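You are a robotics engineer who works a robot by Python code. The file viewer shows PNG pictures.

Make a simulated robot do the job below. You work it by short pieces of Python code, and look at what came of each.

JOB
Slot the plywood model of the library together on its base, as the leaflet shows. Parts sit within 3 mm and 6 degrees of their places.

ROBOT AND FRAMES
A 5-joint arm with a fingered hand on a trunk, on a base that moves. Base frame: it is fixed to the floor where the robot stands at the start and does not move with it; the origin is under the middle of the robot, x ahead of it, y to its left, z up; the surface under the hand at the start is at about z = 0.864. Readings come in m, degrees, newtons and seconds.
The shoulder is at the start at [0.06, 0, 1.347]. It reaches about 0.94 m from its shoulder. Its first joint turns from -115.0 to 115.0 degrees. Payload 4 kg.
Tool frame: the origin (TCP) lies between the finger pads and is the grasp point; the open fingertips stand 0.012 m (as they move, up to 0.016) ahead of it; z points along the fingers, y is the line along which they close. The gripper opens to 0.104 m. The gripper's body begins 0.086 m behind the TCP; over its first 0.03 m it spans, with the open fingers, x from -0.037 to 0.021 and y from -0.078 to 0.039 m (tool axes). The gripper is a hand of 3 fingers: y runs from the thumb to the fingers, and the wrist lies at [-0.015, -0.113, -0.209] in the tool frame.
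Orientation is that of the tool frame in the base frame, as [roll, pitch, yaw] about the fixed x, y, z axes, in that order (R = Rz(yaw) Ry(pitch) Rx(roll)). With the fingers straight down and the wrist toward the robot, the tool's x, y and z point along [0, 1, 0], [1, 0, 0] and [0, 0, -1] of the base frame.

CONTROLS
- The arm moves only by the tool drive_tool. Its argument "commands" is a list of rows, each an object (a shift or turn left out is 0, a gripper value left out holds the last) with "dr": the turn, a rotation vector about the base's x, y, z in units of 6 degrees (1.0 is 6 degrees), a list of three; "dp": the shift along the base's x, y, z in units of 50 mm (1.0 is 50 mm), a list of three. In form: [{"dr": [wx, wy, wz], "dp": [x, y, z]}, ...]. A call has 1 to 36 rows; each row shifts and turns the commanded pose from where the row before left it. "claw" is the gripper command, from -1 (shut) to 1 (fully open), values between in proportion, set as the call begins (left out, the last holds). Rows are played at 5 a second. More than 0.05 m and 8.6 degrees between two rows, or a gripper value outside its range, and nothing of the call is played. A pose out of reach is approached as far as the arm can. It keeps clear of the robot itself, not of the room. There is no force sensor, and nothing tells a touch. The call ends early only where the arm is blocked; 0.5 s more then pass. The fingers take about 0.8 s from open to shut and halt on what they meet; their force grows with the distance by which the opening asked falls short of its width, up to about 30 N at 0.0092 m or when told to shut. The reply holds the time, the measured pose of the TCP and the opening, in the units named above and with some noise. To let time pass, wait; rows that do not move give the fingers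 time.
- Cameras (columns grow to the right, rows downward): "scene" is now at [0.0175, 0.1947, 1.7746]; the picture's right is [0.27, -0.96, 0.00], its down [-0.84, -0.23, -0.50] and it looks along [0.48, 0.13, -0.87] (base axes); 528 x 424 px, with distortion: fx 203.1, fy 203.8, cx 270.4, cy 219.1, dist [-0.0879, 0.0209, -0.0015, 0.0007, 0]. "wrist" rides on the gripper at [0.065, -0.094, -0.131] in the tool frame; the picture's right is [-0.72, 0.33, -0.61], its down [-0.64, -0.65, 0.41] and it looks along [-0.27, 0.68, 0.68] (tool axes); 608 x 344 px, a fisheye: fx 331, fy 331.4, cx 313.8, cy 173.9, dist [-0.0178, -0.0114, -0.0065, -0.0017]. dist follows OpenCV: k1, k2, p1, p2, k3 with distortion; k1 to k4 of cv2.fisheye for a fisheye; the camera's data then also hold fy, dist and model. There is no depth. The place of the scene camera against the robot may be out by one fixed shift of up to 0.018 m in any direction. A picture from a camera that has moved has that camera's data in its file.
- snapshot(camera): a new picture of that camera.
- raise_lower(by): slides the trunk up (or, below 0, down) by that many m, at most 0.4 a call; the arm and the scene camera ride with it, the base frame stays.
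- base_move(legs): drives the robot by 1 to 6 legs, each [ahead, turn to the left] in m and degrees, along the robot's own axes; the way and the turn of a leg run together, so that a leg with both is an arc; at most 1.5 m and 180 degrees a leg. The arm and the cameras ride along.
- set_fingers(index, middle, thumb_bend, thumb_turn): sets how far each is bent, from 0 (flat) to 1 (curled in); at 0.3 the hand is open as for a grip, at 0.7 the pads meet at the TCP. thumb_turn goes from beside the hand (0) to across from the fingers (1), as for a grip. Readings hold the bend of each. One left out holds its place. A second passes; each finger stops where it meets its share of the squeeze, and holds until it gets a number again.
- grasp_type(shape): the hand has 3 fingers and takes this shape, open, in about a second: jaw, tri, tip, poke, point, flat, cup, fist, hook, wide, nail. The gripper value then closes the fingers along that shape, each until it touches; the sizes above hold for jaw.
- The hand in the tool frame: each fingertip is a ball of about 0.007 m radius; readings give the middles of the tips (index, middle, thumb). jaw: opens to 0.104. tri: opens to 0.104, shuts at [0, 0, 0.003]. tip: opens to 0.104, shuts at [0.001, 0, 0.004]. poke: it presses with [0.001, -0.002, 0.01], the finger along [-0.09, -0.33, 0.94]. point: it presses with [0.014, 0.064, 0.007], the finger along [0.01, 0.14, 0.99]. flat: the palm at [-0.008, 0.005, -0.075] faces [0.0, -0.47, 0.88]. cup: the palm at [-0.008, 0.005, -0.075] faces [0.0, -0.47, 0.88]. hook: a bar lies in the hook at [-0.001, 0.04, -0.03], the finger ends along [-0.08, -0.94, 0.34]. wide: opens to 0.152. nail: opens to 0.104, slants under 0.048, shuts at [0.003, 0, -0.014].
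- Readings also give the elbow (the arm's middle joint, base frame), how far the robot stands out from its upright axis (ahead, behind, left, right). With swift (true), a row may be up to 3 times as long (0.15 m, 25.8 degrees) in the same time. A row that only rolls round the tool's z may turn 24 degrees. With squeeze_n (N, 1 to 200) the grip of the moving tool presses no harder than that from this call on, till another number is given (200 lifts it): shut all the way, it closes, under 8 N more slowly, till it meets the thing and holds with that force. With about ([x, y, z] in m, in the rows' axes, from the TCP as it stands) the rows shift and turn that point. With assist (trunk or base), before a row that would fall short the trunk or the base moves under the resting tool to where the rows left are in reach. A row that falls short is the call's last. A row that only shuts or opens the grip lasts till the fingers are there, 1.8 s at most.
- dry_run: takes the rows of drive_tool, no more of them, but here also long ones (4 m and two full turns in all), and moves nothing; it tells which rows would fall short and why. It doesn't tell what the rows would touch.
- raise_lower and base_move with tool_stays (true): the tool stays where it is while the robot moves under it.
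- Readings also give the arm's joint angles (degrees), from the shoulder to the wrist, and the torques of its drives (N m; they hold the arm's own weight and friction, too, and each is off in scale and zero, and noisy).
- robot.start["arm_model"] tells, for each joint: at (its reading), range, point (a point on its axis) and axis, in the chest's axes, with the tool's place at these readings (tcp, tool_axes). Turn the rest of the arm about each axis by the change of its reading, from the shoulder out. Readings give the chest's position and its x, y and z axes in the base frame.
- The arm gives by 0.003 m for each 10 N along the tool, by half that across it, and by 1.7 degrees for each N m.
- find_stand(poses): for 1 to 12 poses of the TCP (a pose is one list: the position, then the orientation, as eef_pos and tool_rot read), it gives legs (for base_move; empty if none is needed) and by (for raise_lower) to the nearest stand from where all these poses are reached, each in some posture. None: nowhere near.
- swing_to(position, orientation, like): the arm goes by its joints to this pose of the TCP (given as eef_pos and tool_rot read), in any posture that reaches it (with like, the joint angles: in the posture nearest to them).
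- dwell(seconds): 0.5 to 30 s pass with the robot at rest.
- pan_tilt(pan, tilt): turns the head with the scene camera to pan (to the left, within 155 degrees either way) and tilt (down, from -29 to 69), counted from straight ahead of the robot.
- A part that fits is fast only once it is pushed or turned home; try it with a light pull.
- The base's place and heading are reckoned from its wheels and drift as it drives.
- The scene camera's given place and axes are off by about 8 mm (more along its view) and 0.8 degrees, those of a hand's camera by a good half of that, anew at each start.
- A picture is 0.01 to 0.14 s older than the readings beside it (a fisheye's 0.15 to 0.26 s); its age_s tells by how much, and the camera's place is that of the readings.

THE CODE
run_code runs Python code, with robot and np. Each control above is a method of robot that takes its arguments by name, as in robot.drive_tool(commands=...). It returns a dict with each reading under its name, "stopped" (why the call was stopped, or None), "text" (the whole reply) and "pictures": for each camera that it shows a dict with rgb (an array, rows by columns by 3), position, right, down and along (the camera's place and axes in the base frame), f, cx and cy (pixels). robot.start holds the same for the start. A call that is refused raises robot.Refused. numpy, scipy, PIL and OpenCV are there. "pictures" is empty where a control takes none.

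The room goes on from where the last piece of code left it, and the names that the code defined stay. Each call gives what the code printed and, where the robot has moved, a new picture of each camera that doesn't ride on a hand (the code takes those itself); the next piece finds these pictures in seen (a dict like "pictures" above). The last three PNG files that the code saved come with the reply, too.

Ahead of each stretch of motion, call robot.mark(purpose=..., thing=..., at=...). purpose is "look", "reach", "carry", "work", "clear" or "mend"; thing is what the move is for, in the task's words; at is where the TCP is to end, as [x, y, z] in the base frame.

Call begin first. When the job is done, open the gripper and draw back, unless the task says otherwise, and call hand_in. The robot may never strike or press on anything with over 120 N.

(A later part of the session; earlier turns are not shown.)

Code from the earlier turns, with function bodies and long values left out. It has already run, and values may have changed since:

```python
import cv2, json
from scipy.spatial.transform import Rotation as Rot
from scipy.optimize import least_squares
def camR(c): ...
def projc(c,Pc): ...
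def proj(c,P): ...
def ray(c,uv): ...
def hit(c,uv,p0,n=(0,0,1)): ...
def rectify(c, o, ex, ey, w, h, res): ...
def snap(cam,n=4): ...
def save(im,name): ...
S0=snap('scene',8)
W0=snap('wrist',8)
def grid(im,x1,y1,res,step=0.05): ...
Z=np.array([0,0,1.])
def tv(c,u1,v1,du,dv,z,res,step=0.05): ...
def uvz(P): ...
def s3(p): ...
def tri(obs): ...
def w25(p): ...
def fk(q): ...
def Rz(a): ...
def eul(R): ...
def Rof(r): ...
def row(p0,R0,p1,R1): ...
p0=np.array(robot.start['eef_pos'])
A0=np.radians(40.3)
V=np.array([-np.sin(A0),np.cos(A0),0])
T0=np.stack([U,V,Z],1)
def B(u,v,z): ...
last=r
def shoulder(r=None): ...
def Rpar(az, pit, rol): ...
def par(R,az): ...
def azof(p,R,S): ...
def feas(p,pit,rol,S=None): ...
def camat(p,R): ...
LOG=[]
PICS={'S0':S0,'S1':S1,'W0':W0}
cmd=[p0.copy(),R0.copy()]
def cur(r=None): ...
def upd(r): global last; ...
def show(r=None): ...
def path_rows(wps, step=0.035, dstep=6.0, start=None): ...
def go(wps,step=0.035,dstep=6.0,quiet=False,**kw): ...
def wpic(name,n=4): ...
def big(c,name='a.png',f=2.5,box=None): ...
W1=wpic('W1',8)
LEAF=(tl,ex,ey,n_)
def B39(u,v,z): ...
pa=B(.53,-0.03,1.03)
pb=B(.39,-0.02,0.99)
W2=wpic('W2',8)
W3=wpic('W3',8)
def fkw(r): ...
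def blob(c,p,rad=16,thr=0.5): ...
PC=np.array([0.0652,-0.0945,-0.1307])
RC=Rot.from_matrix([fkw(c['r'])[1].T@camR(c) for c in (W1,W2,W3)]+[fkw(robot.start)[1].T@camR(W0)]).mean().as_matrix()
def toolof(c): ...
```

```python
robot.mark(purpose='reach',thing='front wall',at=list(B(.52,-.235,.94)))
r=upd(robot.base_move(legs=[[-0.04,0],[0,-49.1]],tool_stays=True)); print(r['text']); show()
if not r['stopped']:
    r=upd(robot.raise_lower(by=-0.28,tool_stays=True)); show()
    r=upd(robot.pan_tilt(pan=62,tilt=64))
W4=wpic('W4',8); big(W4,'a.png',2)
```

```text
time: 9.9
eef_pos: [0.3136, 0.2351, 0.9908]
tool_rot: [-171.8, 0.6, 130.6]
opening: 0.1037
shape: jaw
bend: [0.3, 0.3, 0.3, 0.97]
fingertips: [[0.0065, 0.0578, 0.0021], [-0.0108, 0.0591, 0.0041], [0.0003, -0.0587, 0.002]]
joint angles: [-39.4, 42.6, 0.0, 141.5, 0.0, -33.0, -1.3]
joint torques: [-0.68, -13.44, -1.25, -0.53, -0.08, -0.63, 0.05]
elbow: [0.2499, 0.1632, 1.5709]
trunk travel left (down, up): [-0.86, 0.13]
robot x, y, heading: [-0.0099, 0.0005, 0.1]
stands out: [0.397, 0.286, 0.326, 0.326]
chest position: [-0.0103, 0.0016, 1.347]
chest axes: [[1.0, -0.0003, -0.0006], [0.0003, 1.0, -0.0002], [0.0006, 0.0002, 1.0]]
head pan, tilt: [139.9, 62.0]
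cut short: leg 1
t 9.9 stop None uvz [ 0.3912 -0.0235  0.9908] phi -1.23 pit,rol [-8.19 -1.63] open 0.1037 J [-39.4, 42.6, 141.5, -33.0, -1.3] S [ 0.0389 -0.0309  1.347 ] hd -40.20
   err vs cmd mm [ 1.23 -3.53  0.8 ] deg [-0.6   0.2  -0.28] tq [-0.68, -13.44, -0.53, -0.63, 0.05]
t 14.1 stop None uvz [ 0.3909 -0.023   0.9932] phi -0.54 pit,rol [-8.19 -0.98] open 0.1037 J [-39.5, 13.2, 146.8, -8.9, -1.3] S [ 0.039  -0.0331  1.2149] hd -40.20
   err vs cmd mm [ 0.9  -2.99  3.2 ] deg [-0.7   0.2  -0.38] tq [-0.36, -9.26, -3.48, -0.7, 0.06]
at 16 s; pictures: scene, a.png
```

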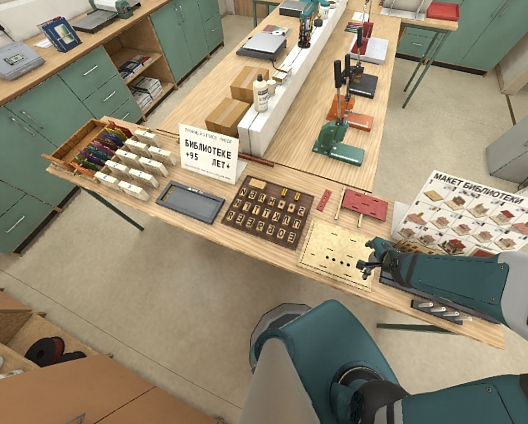

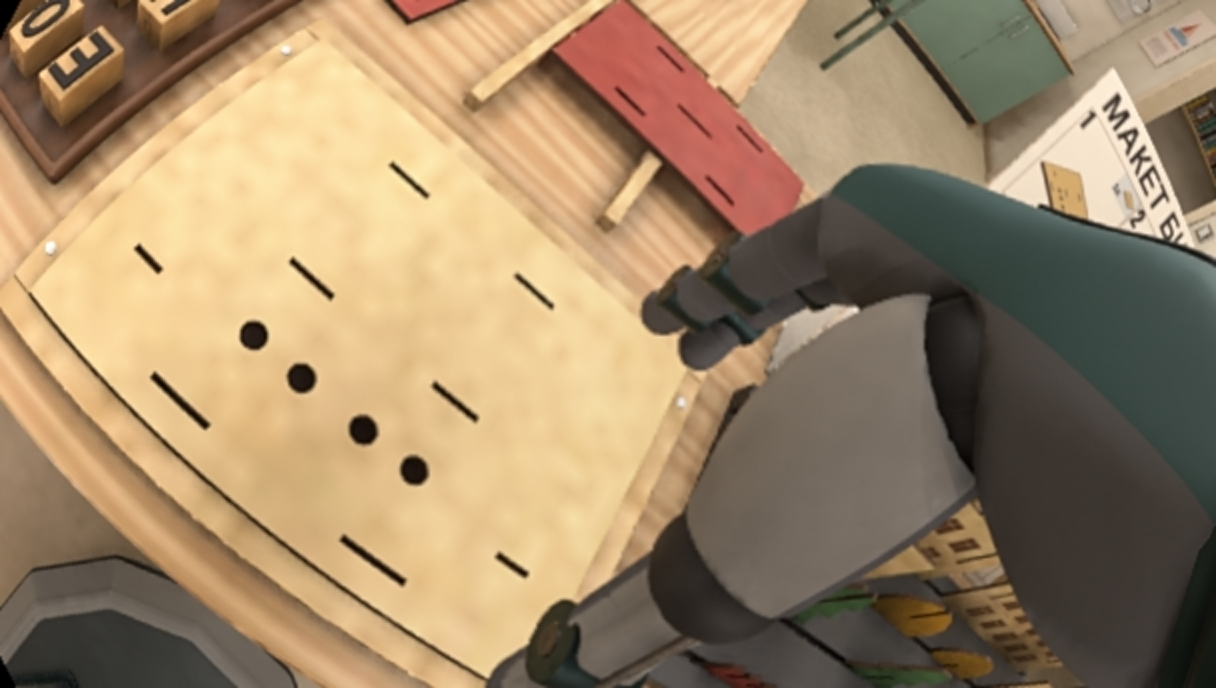

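```python
S2=snap('scene',6); S2.pop('all'); PICS['S2']=S2
def basepose(r=None):
    r=r or last; C=np.array(r['chest axes']).T; h=np.degrees(np.arctan2(C[1,0],C[0,0])); p=uvz(np.array(r['chest position']))[0]
    return p[0],p[1],h-np.degrees(A0)
def legs_to(u,v,h,back=False):
    u0,v0,h0=basepose(); du,dv=u-u0,v-v0; ch=np.hypot(du,dv); m=np.degrees(np.arctan2(dv,du))
    if back: m=(m+180+180)%360-180; ch=-ch
    t2=2*(h-m); h1=h-t2; L=ch*(np.radians(t2/2)/np.sin(np.radians(t2/2)) if abs(t2)>1e-3 else 1)
    return [[0,round(h1-h0,2)],[round(L,4),round(t2,2)]]
def resync():
    p,R=cur(); az=azof(p,R,shoulder()); pit,rol=par(R,az); cmd[0],cmd[1]=p,R
def drive(legs):
    r=upd(robot.base_move(legs=legs)); resync(); show(); print('base',np.round(basepose(),4), [l for l in r['text'].split('\n') if 'short' in l or 'bump' in l]); return r
L=legs_to(-0.03,-0.192,-89.5); print(L)
r=drive(L)
save(tv(S2,0.60,0.0,0.35,0.85,0.88,0.0006),'b.png')
W5=wpic('W5',8); big(W5,'a.png',2)
```

```text
[[0, np.float64(-63.62)], [np.float64(0.1996), np.float64(14.44)]]
t 20.4 stop None uvz [ 0.1988 -0.5087  0.9938] phi -50.98 pit,rol [-7.99 -1.32] open 0.1037 J [-39.5, 13.1, 146.8, -8.9, -1.2] S [-0.0346 -0.2437  1.2159] hd -90.20
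   err vs cmd mm [0. 0. 0.] deg [0. 0. 0.] tq [0.26, -9.41, -3.44, -0.77, -0.01]
base [ -0.0341  -0.1837 -90.4196] []
at 20 s; pictures: scene, b.png, a.png
```

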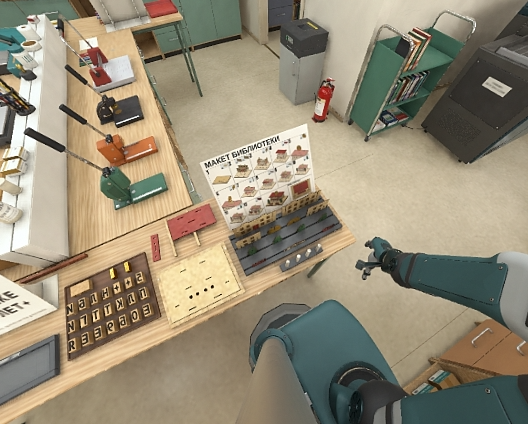

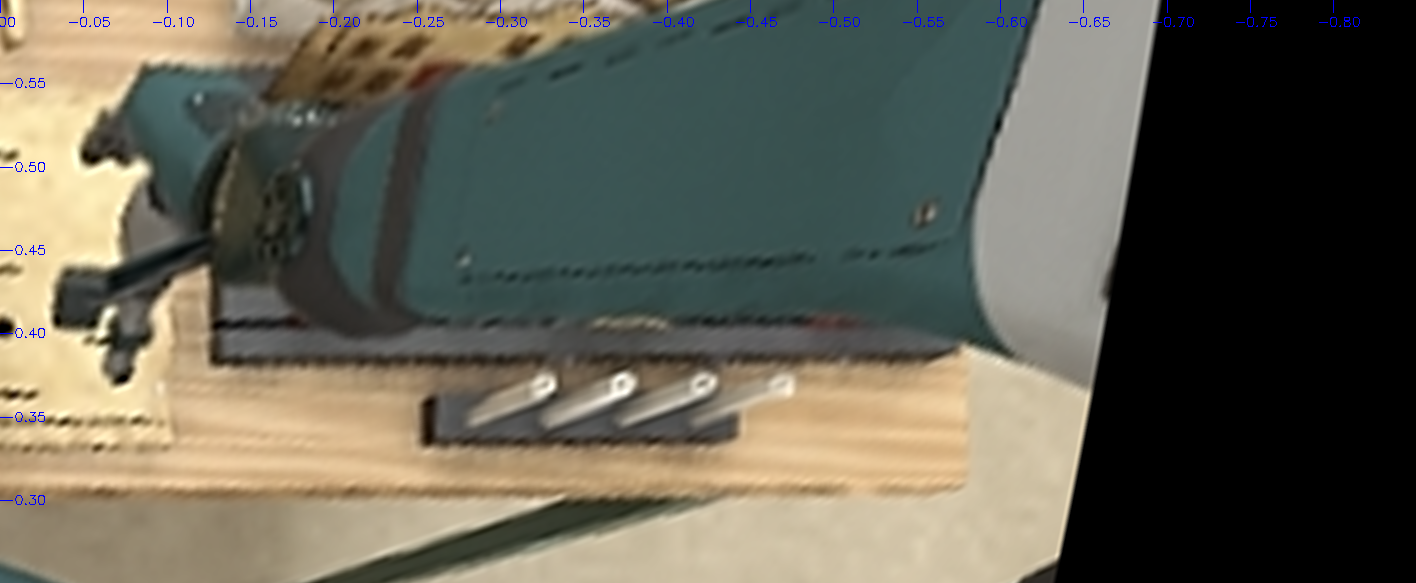

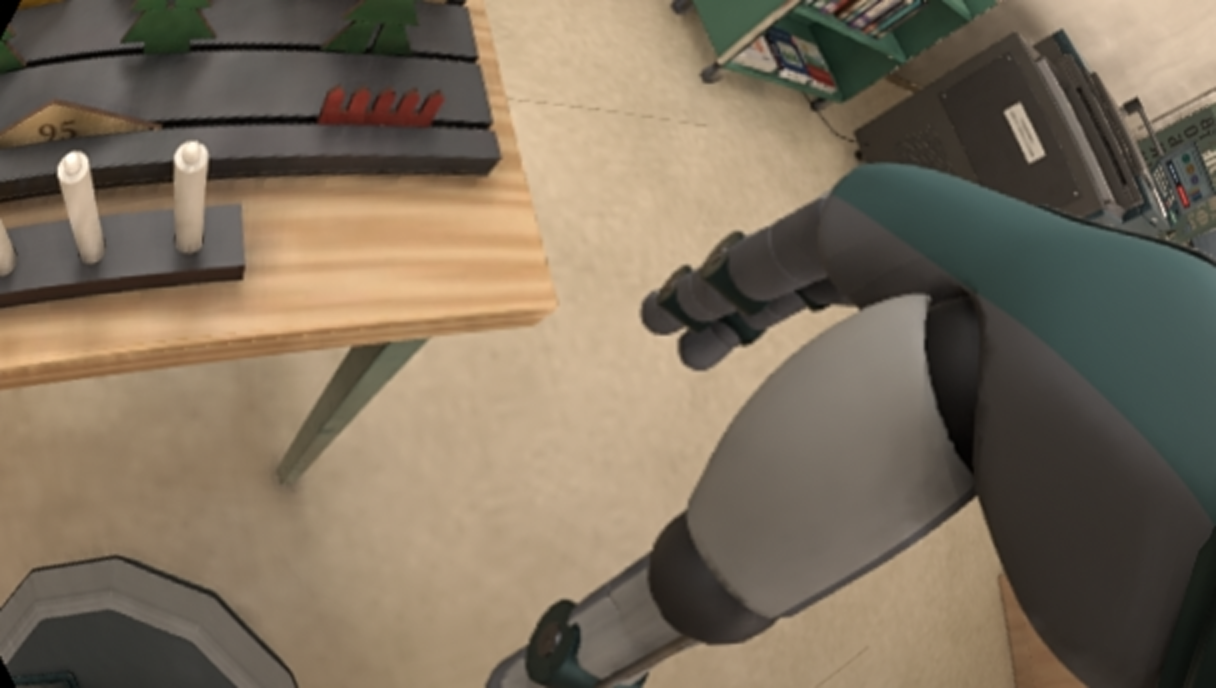

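```python
S3=snap('scene',6); S3.pop('all'); PICS['S3']=S3
def claw(w): return float(np.clip(w/0.104*2-1,-1,1))
robot.mark(purpose='reach',thing='front wall',at=list(B(.52,-.235,.94)))
r=go([(B(.40,-0.43,1.03),0,0)],claw=claw(0.024)); W6=wpic('W6',8); big(W6,'a.png')
r=go([(B(.50,-0.23,1.01),0,0)]); W7=wpic('W7',8); big(W7,'b.png'); print(r['fingertips'],r['bend'])
```

```text
t 22.3 stop None uvz [ 0.4011 -0.4293  1.0273] phi -24.84 pit,rol [-0.1   0.39] open 0.0233 J [-65.5, 19.3, 130.1, -6.3, 0.3] S [-0.0358 -0.2444  1.2133] hd -90.20
   err vs cmd mm [ 1.11  0.67 -2.7 ] deg [ 0.31 -0.04 -0.07] tq [-0.66, -12.17, -4.55, -0.86, 0.08]
t 24.3 stop None uvz [ 0.5008 -0.2299  1.0092] phi -0.05 pit,rol [-0.1   0.18] open 0.0233 J [-90.3, 28.8, 117.7, -3.4, 0.1] S [-0.0359 -0.2445  1.2133] hd -90.20
   err vs cmd mm [ 0.78  0.15 -0.8 ] deg [ 0.1   0.1  -0.12] tq [-0.8, -14.27, -5.14, -0.75, 0.02]
[[0.006, 0.0191, 0.0043], [-0.0107, 0.0193, 0.0041], [-0.0006, -0.0204, 0.0027]] [0.61, 0.61, 0.61, 1.0]
at 24 s; pictures: scene, a.png, b.png
```

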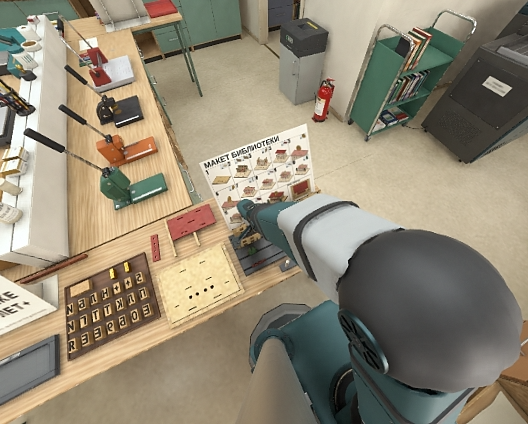

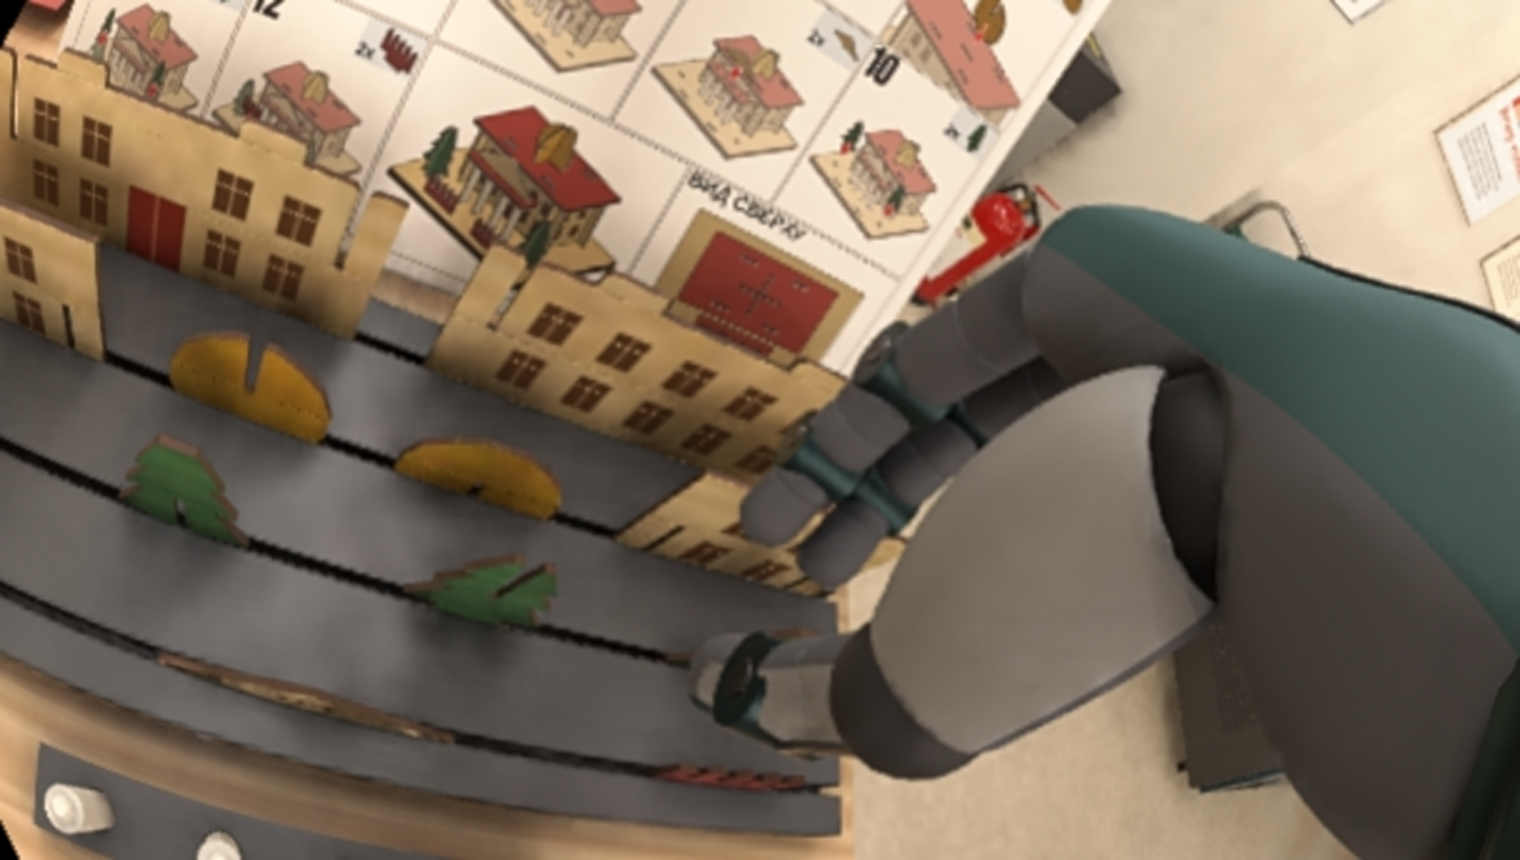

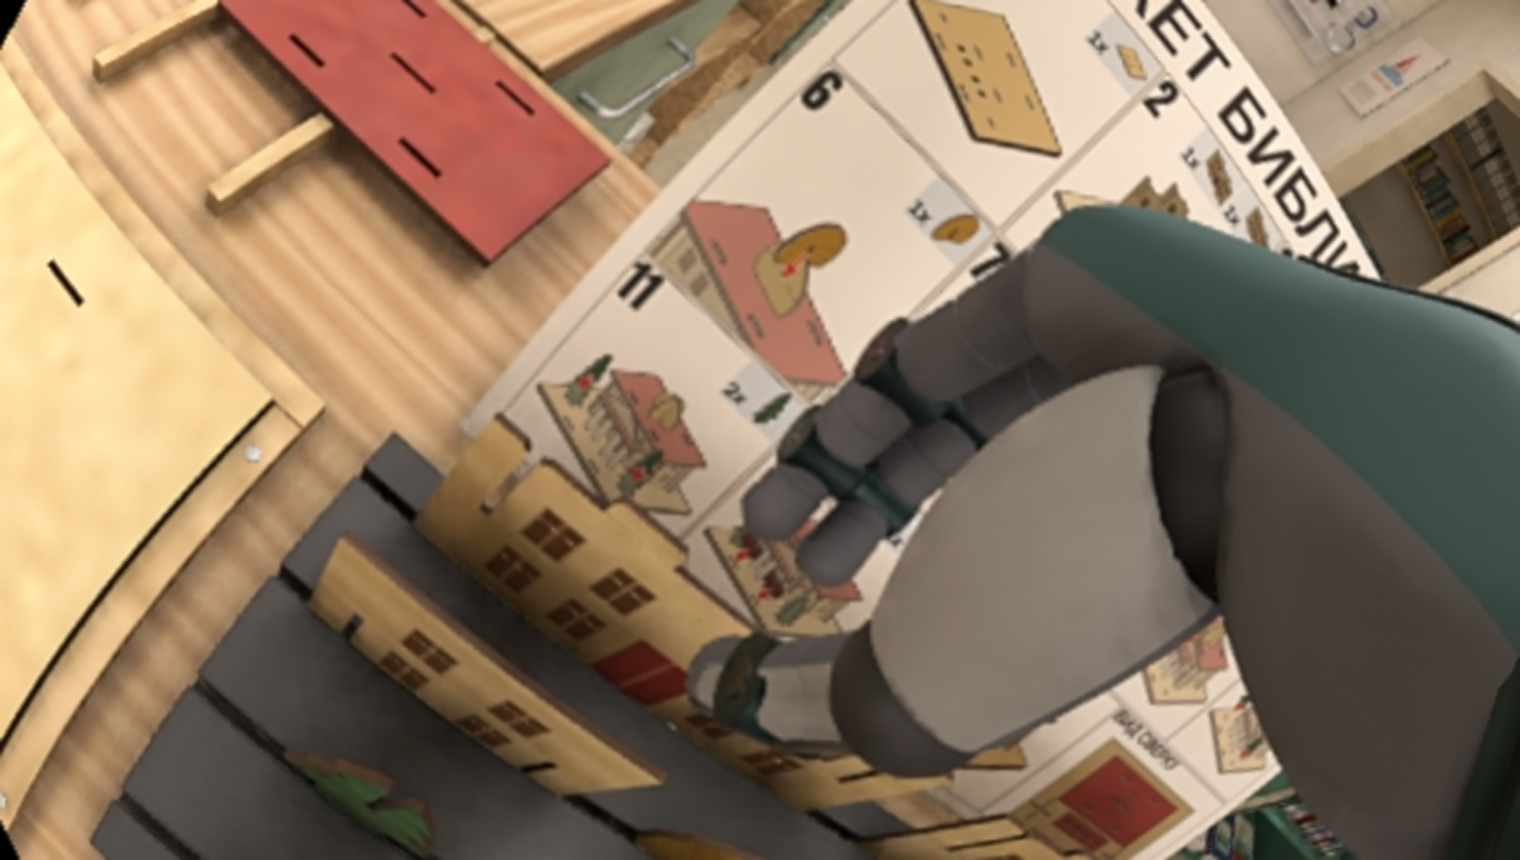

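```python
# hand mask (for feature rejection)
def polymask(pts):
    m=np.zeros((344,608),np.uint8); cv2.fillPoly(m,[np.round(np.array(pts)/2.5).astype(np.int32)],1); return m>0
HM_open=polymask([(600,860),(650,760),(800,680),(850,600),(880,500),(790,420),(795,360),(900,280),(1060,190),(1200,200),(1520,300),(1520,860),(1300,860),(1200,660),(900,830),(820,860)])
HM_narrow=polymask([(675,690),(700,620),(800,590),(730,520),(770,420),(860,310),(1060,190),(1200,200),(1520,300),(1520,860),(1300,860),(1200,660),(920,800),(720,760)])
def gray(im): return cv2.cvtColor(im,cv2.COLOR_RGB2GRAY).astype(np.float32)
def patch(c,X,ex,ey,half,res):
    n=int(half/res); I,J=np.meshgrid(np.arange(-n,n+1),np.arange(-n,n+1)); m=proj(c,X+I[...,None]*res*ex+J[...,None]*res*ey).astype(np.float32)
    return cv2.remap(gray(c['rgb']),m[...,0],m[...,1],cv2.INTER_CUBIC),m
def visible(m,HM):
    if m[...,0].min()<12 or m[...,1].min()<1 or m[...,0].max()>600 or m[...,1].max()>342: return False
    return not HM[m[...,1].astype(int),m[...,0].astype(int)].any()
def match(cr,c,X,ex,ey,half,srch,res,HM):
    T,_=patch(cr,X,ex,ey,half,res); I,_=patch(c,X,ex,ey,half+srch,res)
    T=cv2.GaussianBlur(T,(0,0),1.5); I=cv2.GaussianBlur(I,(0,0),1.5)
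    M=cv2.matchTemplate(I,T,cv2.TM_CCOEFF_NORMED); j,i=np.unravel_index(M.argmax(),M.shape)
    if not(0<i<M.shape[1]-1 and 0<j<M.shape[0]-1): return None
    di=0.5*(M[j,i-1]-M[j,i+1])/(M[j,i-1]-2*M[j,i]+M[j,i+1]); dj=0.5*(M[j-1,i]-M[j+1,i])/(M[j-1,i]-2*M[j,i]+M[j+1,i]); o=(M.shape[0]-1)/2
    Y=X+((i+di-o)*ex+(j+dj-o)*ey)*res
    if not visible(patch(c,Y,ex,ey,half*0.9,res*4)[1],HM): return None
    return proj(c,Y),M[j,i]
HMs={k:(HM_open if k in('W0','W1','W2','W3','W4','W5') else HM_narrow) for k in ('W0','W1','W2','W3','W4','W5','W6','W7')}
tl,ex,ey,nl=LEAF
OBS=[]; X0=[]
def add(X,obs):
    if len(obs)>=2:
        for k,p in obs: OBS.append((k,len(X0),np.array(p)))
        X0.append(X)
for a in np.arange(0.02,0.40,0.02):
  for b in np.arange(0.02,0.30,0.02):
    X=tl+a*ex+b*ey; cand=[]
    for k in HMs:
        if k=='W5': continue
        T,m=patch(PICS[k],X,ex,ey,0.012,0.0005)
        if visible(m,HMs[k]) and not (k=='W0' and b>0.21) and not(k in('W6',) and b>0.245) and not (k=='W7' and b>0.265):
            ar=abs(np.cross(m[0,-1]-m[0,0],m[-1,0]-m[0,0])); cand.append((ar,k,T))
    if len(cand)<2: continue
    cand.sort(key=lambda t:-t[0]); _,kr,T=cand[0]; Tb=cv2.GaussianBlur(T,(0,0),2); gy,gx=np.gradient(Tb); ev=np.linalg.eigvalsh([[np.mean(gx*gx),np.mean(gx*gy)],[np.mean(gx*gy),np.mean(gy*gy)]])
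    if ev[0]<4: continue
    obs=[(kr,proj(PICS[kr],X))]
    for _,k,_ in cand[1:]:
        q=match(PICS[kr],PICS[k],X,ex,ey,0.012,0.014,0.0005,HMs[k])
        if q and q[1]>0.85: obs.append((k,q[0]))
    add(X,obs)
nleaf=len(X0)
from collections import Counter
print(nleaf,Counter(o[0] for o in OBS))
PL3={'bl':[518,224],'br':[676,362],'fl':[397,347],'fr':[577,500],'c1':[324,417],'c2':[384,470],'c3':[461,536],'c4':[525,586],'tl':[191,322],'tr':[648,704],'gl':[231,499],'gr':[474,699]}
RF3={'rbl':[843,74],'rfl':[793,126],'rc':[873,151],'rbr':[942,172],'rfr':[906,237]}
ex2={'bl':('W2',[152,636]),'br':('W2',[351,794]),'fl':('W2',[45,801]),'rbl':('W2',[551,363]),'rfl':('W2',[484,449]),'rc':('W2',[588,460]),'rbr':('W2',[677,469]),'rfr':('W2',[632,567])}
ex7={'br':[66,283],'rfl':[307,50],'rc':[413,72],'rbr':[516,97],'rfr':[420,157]}
NAMES={}
for n,p in {**PL3,**RF3}.items():
    rad=22 if n in('gl','gr') else 17
    q=blob(W3,w25(p),rad); X=hit(W3,q,0.885 if n in PL3 else 0.897)[0]; obs=[('W3',q),('W4',blob(W4,proj(W4,X),rad))]
    if n in ex2: obs.append(('W2',blob(W2,w25(ex2[n][1]))))
    if n in ex7: obs.append(('W7',blob(W7,w25(ex7[n]))))
    NAMES[n]=len(X0); add(X,obs)
print(len(X0),len(OBS))
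```

```text
36 Counter({'W0': 26, 'W1': 25, 'W2': 8, 'W6': 7, 'W7': 6, 'W4': 4, 'W3': 4})
53 127
at 24 s; pictures: none, as the robot has not moved
```

```python
from scipy.sparse import lil_matrix
STAND={'W0':0,'W1':0,'W2':0,'W3':0,'W4':1,'W5':2,'W6':2,'W7':2}
def rv(w): return Rot.from_rotvec(w).as_matrix()
def setpose(c,pos,M):
    d=dict(c); d.update(position=pos,right=M[:,0],down=M[:,1],along=M[:,2]); return d
def ba(OBS,X0,STAND,sp=0.0008,sr=0.12,he0=None):
    views=sorted({o[0] for o in OBS}); ns=max(STAND.values()); nv=len(views); X0=np.array(X0)
    def cams(x):
        he=x[:6]; out={}
        for i,k in enumerate(views):
            c=PICS[k]; M=camR(c); pos=c['position']+M@he[:3]; M=M@rv(he[3:]); e=x[6+6*i:12+6*i]; pos=pos+e[:3]; M=rv(e[3:])@M
            if STAND[k]>0:
                s_=x[6+6*nv+3*(STAND[k]-1):][:3]; Q=rv([0,0,s_[2]]); o=np.array(c['r']['chest position'])*[1,1,0]; pos=Q@(pos-o)+o+[s_[0],s_[1],0]; M=Q@M
            out[k]=setpose(c,pos,M)
        return out
    n0=6+6*nv+3*ns; byv={k:([o[1] for o in OBS if o[0]==k],np.array([o[2] for o in OBS if o[0]==k])) for k in views}
    def res(x,raw=False):
        C=cams(x); X=x[n0:].reshape(-1,3); r=[(proj(C[k],X[byv[k][0]])-byv[k][1]).ravel() for k in views]
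        if raw: return r
        r=np.concatenate(r)/0.2; r=np.sign(r)*np.sqrt(2*(np.sqrt(1+r*r)-1))
        return np.r_[r,x[:3]/0.004,x[3:6]/np.radians(0.4),(x[6:6+6*nv].reshape(-1,6)/([sp]*3+[np.radians(sr)]*3)).ravel(),(x[6+6*nv:n0].reshape(-1,3)/[0.01,0.01,0.02]).ravel()]
    s=least_squares(res,np.r_[np.zeros(n0),X0.ravel()],x_scale=1e-3); x=s.x
    cov=np.linalg.pinv(s.jac.T@s.jac); sd=np.sqrt(np.diag(cov))
    print('he mm',x[:3]*1000,'+-',sd[:3]*1000,'deg',np.degrees(x[3:6]),'+-',np.degrees(sd[3:6]))
    for i,(k,r) in enumerate(zip(views,res(x,True))): print(k,len(r)//2,'rms %.2f'%np.sqrt(np.mean(r*r)),(x[6+6*i:9+6*i]*1000).round(2),np.degrees(x[9+6*i:12+6*i]).round(2))
    print('stands',(x[6+6*nv:n0].reshape(-1,3)*[1000,1000,57.3]).round(2).tolist())
    return x[:6],cams(x),x[n0:].reshape(-1,3),sd[n0:].reshape(-1,3)
he,CB,XB,SD=ba(OBS,X0,STAND)
for n,i in NAMES.items(): print(n,uvz(XB[i])[0],SD[i].round(4))
```

```text
he mm [-8.1754 -2.102   4.2862] +- [2.0812 2.1097 1.9632] deg [-0.1079  0.1096  0.4214] +- [0.198  0.2268 0.1688]
W0 26 rms 0.07 [0.01 1.33 0.56] [-0.01 -0.17  0.23]
W1 25 rms 0.05 [ 0.08  0.13 -0.49] [-0.03  0.03  0.02]
W2 16 rms 0.15 [ 0.65 -0.63  1.9 ] [ 0.18 -0.17 -0.15]
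W3 21 rms 0.09 [-0.7  -0.87 -0.38] [-0.12  0.16 -0.11]
W4 21 rms 0.07 [-0.   -0.   -0.77] [-0.19  0.1  -0.  ]
W6 7 rms 0.23 [ 0.18 -1.18 -1.12] [-0.13  0.07 -0.12]
W7 11 rms 2.46 [-0.22  1.21  0.3 ] [ 0.14 -0.05  0.13]
stands [[-0.16, -0.19, -0.15], [-7.18, 5.4, -0.34]]
bl [0.5014 0.0918 0.8673] [0.0026 0.0026 0.0055]
br [0.501  0.0105 0.8683] [0.0028 0.0023 0.0055]
fl [0.4297 0.0912 0.8686] [0.0024 0.0022 0.0056]
fr [0.4307 0.0101 0.8668] [0.0137 0.0058 0.0316]
c1 [0.3969 0.0949 0.8596] [0.0046 0.0109 0.0329]
c2 [0.3964 0.0675 0.8612] [0.0064 0.0084 0.0327]
c3 [0.3978 0.0338 0.8566] [0.0093 0.0056 0.0342]
c4 [0.3963 0.0071 0.8621] [0.0114 0.0033 0.0339]
tl [0.3886 0.1539 0.859 ] [0.003  0.0162 0.0341]
tr [ 0.3828 -0.0438  0.8815] [0.0148 0.0042 0.0327]
gl [0.3543 0.1002 0.8635] [0.0025 0.0085 0.0341]
gr [0.3536 0.0024 0.8698] [0.0084 0.0026 0.0361]
rbl [0.7372 0.0362 0.8657] [0.005  0.0045 0.006 ]
rfl [0.6623 0.0371 0.8673] [0.0038 0.0035 0.0055]
rc [ 0.6999 -0.0052  0.8661] [0.0043 0.0035 0.0055]
rbr [ 0.7378 -0.0481  0.8647] [0.0049 0.0036 0.0056]
rfr [ 0.6598 -0.0465  0.8688] [0.0042 0.003  0.0055]
at 24 s; pictures: none, as the robot has not moved
```

```python
for k,i,p in OBS:
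    if k in('W7','W6'): print(k,i,p.round(1),(proj(CB[k],XB[i])-p).round(2),uvz(XB[i])[0].round(3),[o[0] for o in OBS if o[1]==i])
```

```text
W7 7 [264.2 173. ] [-0.01  0.01] [ 0.599 -0.2    0.905] ['W7', 'W6']
W6 7 [63.5 18.5] [ 0.01 -0.01] [ 0.599 -0.2    0.905] ['W7', 'W6']
W6 30 [232.2  47.7] [-0.01  0.2 ] [ 0.611 -0.387  0.941] ['W6', 'W0']
W6 31 [263.2 106.8] [ 0.18 -0.79] [ 0.6   -0.455  0.892] ['W6', 'W7']
W7 31 [430.6 303.8] [-11.45   0.26] [ 0.6   -0.455  0.892] ['W6', 'W7']
W6 32 [308.5  67.2] [-0.07  0.1 ] [ 0.618 -0.471  0.958] ['W6', 'W7']
W7 32 [471.2 286.1] [ 0.11 -0.07] [ 0.618 -0.471  0.958] ['W6', 'W7']
W6 33 [298.4  83.1] [ 0.03 -0.04] [ 0.607 -0.47   0.94 ] ['W6', 'W7']
W7 33 [458.2 296.7] [-0.04  0.03] [ 0.607 -0.47   0.94 ] ['W6', 'W7']
W6 34 [288.5  98.9] [-0.08  0.12] [ 0.597 -0.47   0.921] ['W6', 'W7']
W7 34 [444.5 307.2] [ 0.14 -0.09] [ 0.597 -0.47   0.921] ['W6', 'W7']
W6 35 [313.4  91.6] [ 0.   -0.01] [ 0.607 -0.491  0.939] ['W6', 'W7']
W7 35 [465.4 304. ] [-0.01  0.  ] [ 0.607 -0.491  0.939] ['W6', 'W7']
W7 37 [ 25.8 112.8] [ 0.15 -0.01] [0.501 0.011 0.868] ['W3', 'W4', 'W2', 'W7']
W7 49 [122.2  19.8] [-0.31  0.86] [0.662 0.037 0.867] ['W3', 'W4', 'W2', 'W7']
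W7 50 [164.8  28.8] [-0.08  0.07] [ 0.7   -0.005  0.866] ['W3', 'W4', 'W2', 'W7']
W7 51 [205.8  38.9] [ 0.07 -0.45] [ 0.738 -0.048  0.865] ['W3', 'W4', 'W2', 'W7']
W7 52 [167.7  62.7] [ 0.1  -0.89] [ 0.66  -0.046  0.869] ['W3', 'W4', 'W2', 'W7']
at 24 s; pictures: none, as the robot has not moved
```

```python
OBS=[o for o in OBS if not(o[1]==31)]
he,CB,XB,SD=ba(OBS,XB,STAND)
for n,i in NAMES.items():
    if n[0] in 'bfr': print(n,uvz(XB[i])[0],[ (k,(proj(CB[k],XB[i])-p).round(2).tolist()) for k,j,p in OBS if j==i])
ids=[i for i in range(nleaf) if i!=31]; P=XB[ids]; m=P.mean(0); u_,s_,vt=np.linalg.svd(P-m); print(uvz(vt[2]),((P-m)@vt[2]*1000).round(1))
```

```text
he mm [-7.9595 -1.7306  4.3701] +- [2.0795 2.1091 1.9633] deg [-0.1022  0.0781  0.4207] +- [0.1979 0.2268 0.1688]
W0 26 rms 0.07 [0.09 1.31 0.55] [-0.01 -0.17  0.23]
W1 25 rms 0.05 [ 0.03  0.15 -0.5 ] [-0.02  0.03  0.02]
W2 16 rms 0.15 [ 0.62 -0.62  1.9 ] [ 0.18 -0.17 -0.16]
W3 21 rms 0.09 [-0.69 -0.87 -0.37] [-0.12  0.16 -0.11]
W4 21 rms 0.07 [-0.   -0.   -0.76] [-0.19  0.09 -0.  ]
W6 6 rms 0.08 [ 0.06 -1.2  -0.89] [-0.12  0.09 -0.15]
W7 10 rms 0.31 [-0.11  1.24  0.07] [ 0.15 -0.07  0.16]
stands [[-0.14, -0.21, -0.15], [-7.47, 5.62, -0.36]]
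bl [0.5012 0.0916 0.8673] [('W3', [-0.0, -0.03]), ('W4', [0.01, 0.04]), ('W2', [-0.01, -0.01])]
br [0.5008 0.0103 0.8683] [('W3', [-0.15, -0.27]), ('W4', [0.19, 0.03]), ('W2', [-0.1, 0.27]), ('W7', [0.15, -0.01])]
fl [0.4295 0.0909 0.8686] [('W3', [0.09, 0.03]), ('W4', [-0.07, -0.01]), ('W2', [-0.02, -0.01])]
fr [0.4304 0.0098 0.8668] [('W3', [-0.04, -0.01]), ('W4', [0.04, 0.01])]
rbl [0.7367 0.036  0.8657] [('W3', [-0.2, -0.12]), ('W4', [0.0, -0.07]), ('W2', [0.19, 0.17])]
rfl [0.662  0.0369 0.8673] [('W3', [-0.01, 0.01]), ('W4', [0.03, -0.02]), ('W2', [0.19, -0.35]), ('W7', [-0.31, 0.85])]
rc [ 0.6995 -0.0054  0.8661] [('W3', [0.12, 0.22]), ('W4', [-0.02, -0.02]), ('W2', [-0.01, -0.35]), ('W7', [-0.09, 0.07])]
rbr [ 0.7374 -0.0482  0.8647] [('W3', [-0.17, 0.15]), ('W4', [0.08, 0.3]), ('W2', [-0.06, -0.07]), ('W7', [0.07, -0.44])]
rfr [ 0.6594 -0.0466  0.8688] [('W3', [-0.15, 0.07]), ('W4', [-0.03, 0.08]), ('W2', [0.02, 0.07]), ('W7', [0.1, -0.89])]
[[ 0.8748 -0.0034 -0.4845]] [ 2.4  1.6 -0.8 -1.2  0.6 -0.8 -1.   7.8 -0.8 -0.8 -0.8 -1.5 -0.9  0.3 -0.2 -0.4 -0.9 -1.4  0.  -0.1 -1.2 -1.4  0.2 -0.2 -1.6  0.8 -1.2  0.8  0.8 -1.9  2.3
  1.   0.4  0.1  0.2]
at 24 s; pictures: none, as the robot has not moved
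```

```python
def vrect(c,u,v1,z1,dv,dz,res): return grid(rectify(c,B(u,v1,z1),-V,-Z,dv,dz,res),z1,v1,res,0.02)
ims=[vrect(CB[k],0.53,-0.12,0.97,0.45,0.11,0.0003) for k in ('W0','W6','W7')]
save(np.vstack(ims),'a.png')
ims=[tv(CB[k],0.76,0.22,0.26,0.36,0.885,0.0005) for k in ('W2','W3','W4','W7')]
save(np.vstack([np.hstack(ims[:2]),np.hstack(ims[2:])]),'b.png')
```

```text
at 24 s; pictures: a.png, b.png
```

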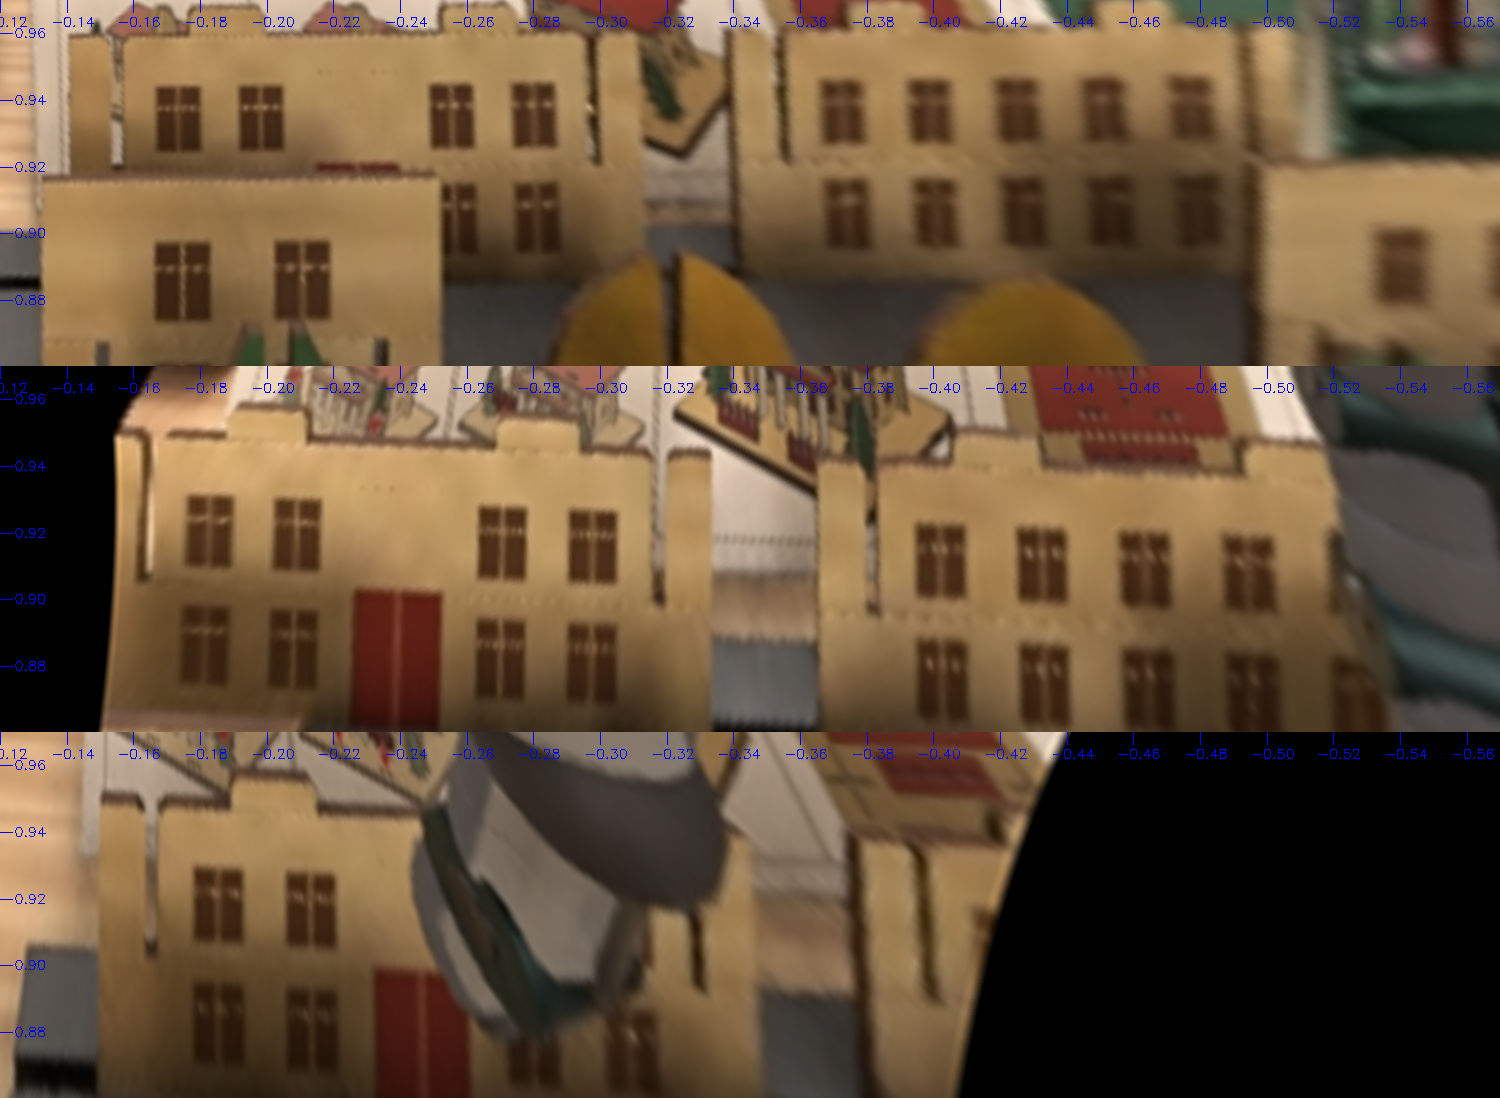

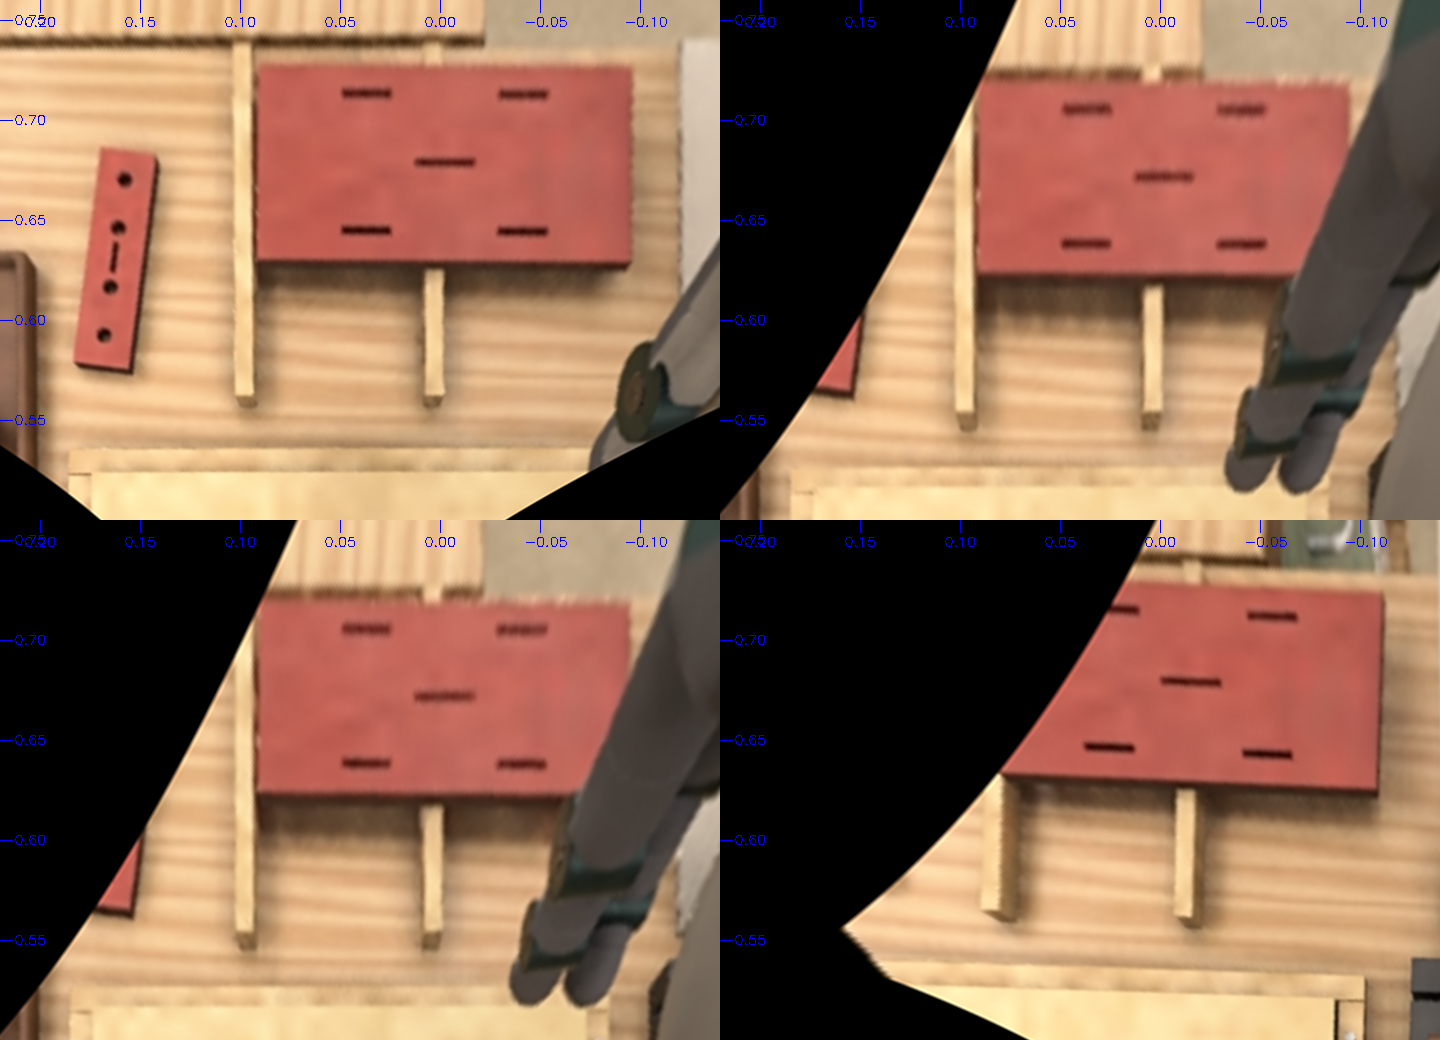

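```python
OBS=[o for o in OBS if o[1] not in (30,7,31)]; X0=list(XB)
def rp(k,x,y):
    i=('W0','W6','W7').index(k); return B(0.53,-0.12-x*0.0003,0.97-(y-366*i)*0.0003)
def wincen(c,X,hw=0.0095,hh=0.0135,ex=-V,ey=-Z):
    for it in range(4):
        n1,n2=int(hw/0.00025),int(hh/0.00025); I,J=np.meshgrid(np.arange(-n1,n1+1),np.arange(-n2,n2+1)); m=proj(c,X+I[...,None]*0.00025*ex+J[...,None]*0.00025*ey).astype(np.float32)
        g=cv2.remap(c['rgb'][...,1].astype(np.float32),m[...,0],m[...,1],cv2.INTER_CUBIC)
        bd=np.zeros(g.shape,bool); bd[:3]=bd[-3:]=True; bd[:,:3]=bd[:,-3:]=True; A=np.stack([np.ones_like(I),I,J,I*J,J*J],-1).astype(float)
        bg=A@np.linalg.lstsq(A[bd],g[bd],rcond=None)[0]; d=np.clip(1-g/bg-0.08,0,None)
        X=X+((d*I).sum()*ex+(d*J).sum()*ey)/d.sum()*0.00025
    return proj(c,X)
WW={'f1':{'W0':(178,118),'W6':(210,532),'W7':(218,905)},'f2':{'W0':(261,118),'W6':(297,535),'W7':(311,910)},'f3':{'W0':(451,116),'W6':(502,543)},'f4':{'W0':(534,116),'W6':(593,547)},
'f5':{'W6':(205,645),'W7':(218,1025)},'f6':{'W6':(294,649),'W7':(312,1030)},'f8':{'W0':(537,217),'W6':(592,664)},
'b1':{'W0':(842,113),'W6':(941,561)},'b2':{'W0':(930,111),'W6':(1042,565)},'b3':{'W0':(1018,110),'W6':(1145,569)},'b4':{'W0':(1104,109),'W6':(1249,573)}}
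for n,d in WW.items():
    NAMES[n]=len(X0); add(rp('W6',*d['W6']),[(k,wincen(CB[k],rp(k,*p))) for k,p in d.items()])
he,CB,XB,SD=ba(OBS,X0,STAND)
for n,i in NAMES.items():
    if n[0] in 'bfr': print(n,uvz(XB[i])[0],[ (k,(proj(CB[k],XB[i])-p).round(2).tolist()) for k,j,p in OBS if j==i])
```

```text
code18:24: RuntimeWarning: invalid value encountered in sqrt
  cov=np.linalg.pinv(s.jac.T@s.jac); sd=np.sqrt(np.diag(cov))
he mm [-0.7859  2.0148  8.4566] +- [1.8019 1.868  1.8495] deg [-0.3368  0.1338  0.3605] +- [0.1921 0.197  0.1662]
W0 34 rms 0.03 [-0.93 -0.12  0.69] [ 0.01 -0.09 -0.03]
W1 25 rms 0.04 [ 0.81  0.39 -0.15] [0.05 0.01 0.06]
W2 16 rms 0.08 [ 0.3  -0.11  0.94] [ 0.09 -0.04 -0.04]
W3 21 rms 0.08 [-0.23 -0.18 -0.12] [0.05 0.04 0.02]
W4 21 rms 0.05 [ 0.01  0.   -0.53] [-0.06 -0.02  0.  ]
W6 15 rms 0.06 [ 0.16  0.36 -0.18] [ 0.02  0.07 -0.02]
W7 13 rms 0.07 [-0.12 -0.34 -0.65] [-0.18 -0.02  0.02]
stands [[0.78, 0.16, -0.03], [5.78, 2.87, 1.76]]
bl [0.4998 0.0815 0.8745] [('W3', [0.03, 0.02]), ('W4', [0.05, 0.07]), ('W2', [-0.08, -0.07])]
br [0.5    0.0024 0.8745] [('W3', [-0.31, -0.12]), ('W4', [0.02, 0.15]), ('W2', [0.15, 0.04]), ('W7', [0.01, -0.09])]
fl [0.4303 0.0809 0.8751] [('W3', [0.07, 0.02]), ('W4', [-0.08, -0.03]), ('W2', [0.01, 0.0])]
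fr [0.4312 0.0019 0.8738] [('W3', [-0.03, -0.01]), ('W4', [0.03, 0.01])]
rbl [0.7196 0.0277 0.879 ] [('W3', [-0.15, -0.06]), ('W4', [0.06, -0.02]), ('W2', [0.06, 0.06])]
rfl [0.6496 0.0285 0.8797] [('W3', [0.06, 0.05]), ('W4', [0.1, 0.01]), ('W2', [-0.15, -0.1]), ('W7', [-0.01, 0.06])]
rc [ 0.6842 -0.0115  0.8795] [('W3', [0.16, 0.2]), ('W4', [0.01, -0.04]), ('W2', [-0.12, -0.13]), ('W7', [-0.02, 0.03])]
rbr [ 0.7184 -0.0515  0.8796] [('W3', [-0.14, -0.08]), ('W4', [0.1, 0.06]), ('W2', [0.03, -0.0]), ('W7', [-0.01, 0.01])]
rfr [ 0.6488 -0.0513  0.8802] [('W3', [-0.13, -0.11]), ('W4', [-0.03, -0.1]), ('W2', [0.21, 0.09]), ('W7', [-0.02, 0.05])]
f1 [ 0.5319 -0.1852  0.9288] [('W0', [-0.05, -0.05]), ('W6', [0.09, -0.04]), ('W7', [-0.05, 0.08])]
f2 [ 0.532  -0.2111  0.9288] [('W0', [0.01, -0.04]), ('W6', [0.09, -0.04]), ('W7', [-0.1, 0.05])]
f3 [ 0.5322 -0.2708  0.9288] [('W0', [0.01, 0.03]), ('W6', [-0.0, -0.03])]
f4 [ 0.5324 -0.2967  0.9289] [('W0', [0.01, 0.07]), ('W6', [-0.0, -0.06])]
f5 [ 0.5302 -0.1852  0.8981] [('W6', [-0.01, 0.01]), ('W7', [0.01, -0.01])]
f6 [ 0.5301 -0.2109  0.8982] [('W6', [-0.16, 0.2]), ('W7', [0.18, -0.12])]
f8 [ 0.5307 -0.2967  0.898 ] [('W0', [0.0, 0.02]), ('W6', [-0.0, -0.02])]
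b1 [ 0.5327 -0.3942  0.929 ] [('W0', [0.0, 0.01]), ('W6', [-0.0, -0.01])]
b2 [ 0.5326 -0.4218  0.9291] [('W0', [-0.0, -0.01]), ('W6', [0.0, 0.01])]
b3 [ 0.5326 -0.4496  0.9291] [('W0', [-0.0, -0.01]), ('W6', [0.0, 0.01])]
b4 [ 0.5326 -0.4774  0.9294] [('W0', [0.0, 0.01]), ('W6', [-0.0, -0.0])]
at 24 s; pictures: none, as the robot has not moved
```

```python
def handeye(he): return PC+RC@he[:3], RC@rv(he[3:])
PCt,RCt=handeye(he); print(PCt)
def toolcam(c,PCt=None,RCt=None): return setpose(c,PCt,RCt)
def zoom(c,box,f): return cv2.resize(c['rgb'][box[1]:box[3],box[0]:box[2]],None,fx=f,fy=f,interpolation=cv2.INTER_CUBIC)
def zp(p,box,f): return ((np.asarray(p)-box[:2]+0.5)*f-0.5)
def dline(im,p,box,f,col=(0,255,0),closed=False):
    cv2.polylines(im,[np.round(zp(p,box,f)*16).astype(np.int32)],closed,col,1,cv2.LINE_AA,4)
def ball(c,X,r):
    d=X-c['position']; L=np.linalg.norm(d); d/=L; a=np.cross(d,[0.3,0.2,1]); a/=np.linalg.norm(a); b=np.cross(d,a); t=np.linspace(0,2*np.pi,60)[:,None]; s=r/L
    return proj(c,c['position']+d*np.sqrt(1-s*s)+s*(np.cos(t)*a+np.sin(t)*b))
ims=[]
for c,box in ((W5,[230,120,390,344]),(W6,[230,120,390,344])):
    im=zoom(c,box,5)
    for t in c['r']['fingertips']:
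        dline(im,ball(toolcam(c,PCt,RCt),np.array(t),0.007),box,5); dline(im,ball(toolcam(c,PC,RC),np.array(t),0.007),box,5,(255,0,0))
    ims.append(im)
save(np.hstack(ims),'a.png')
```

```text
[ 0.0622 -0.0903 -0.1237]
at 24 s; pictures: a.png
```

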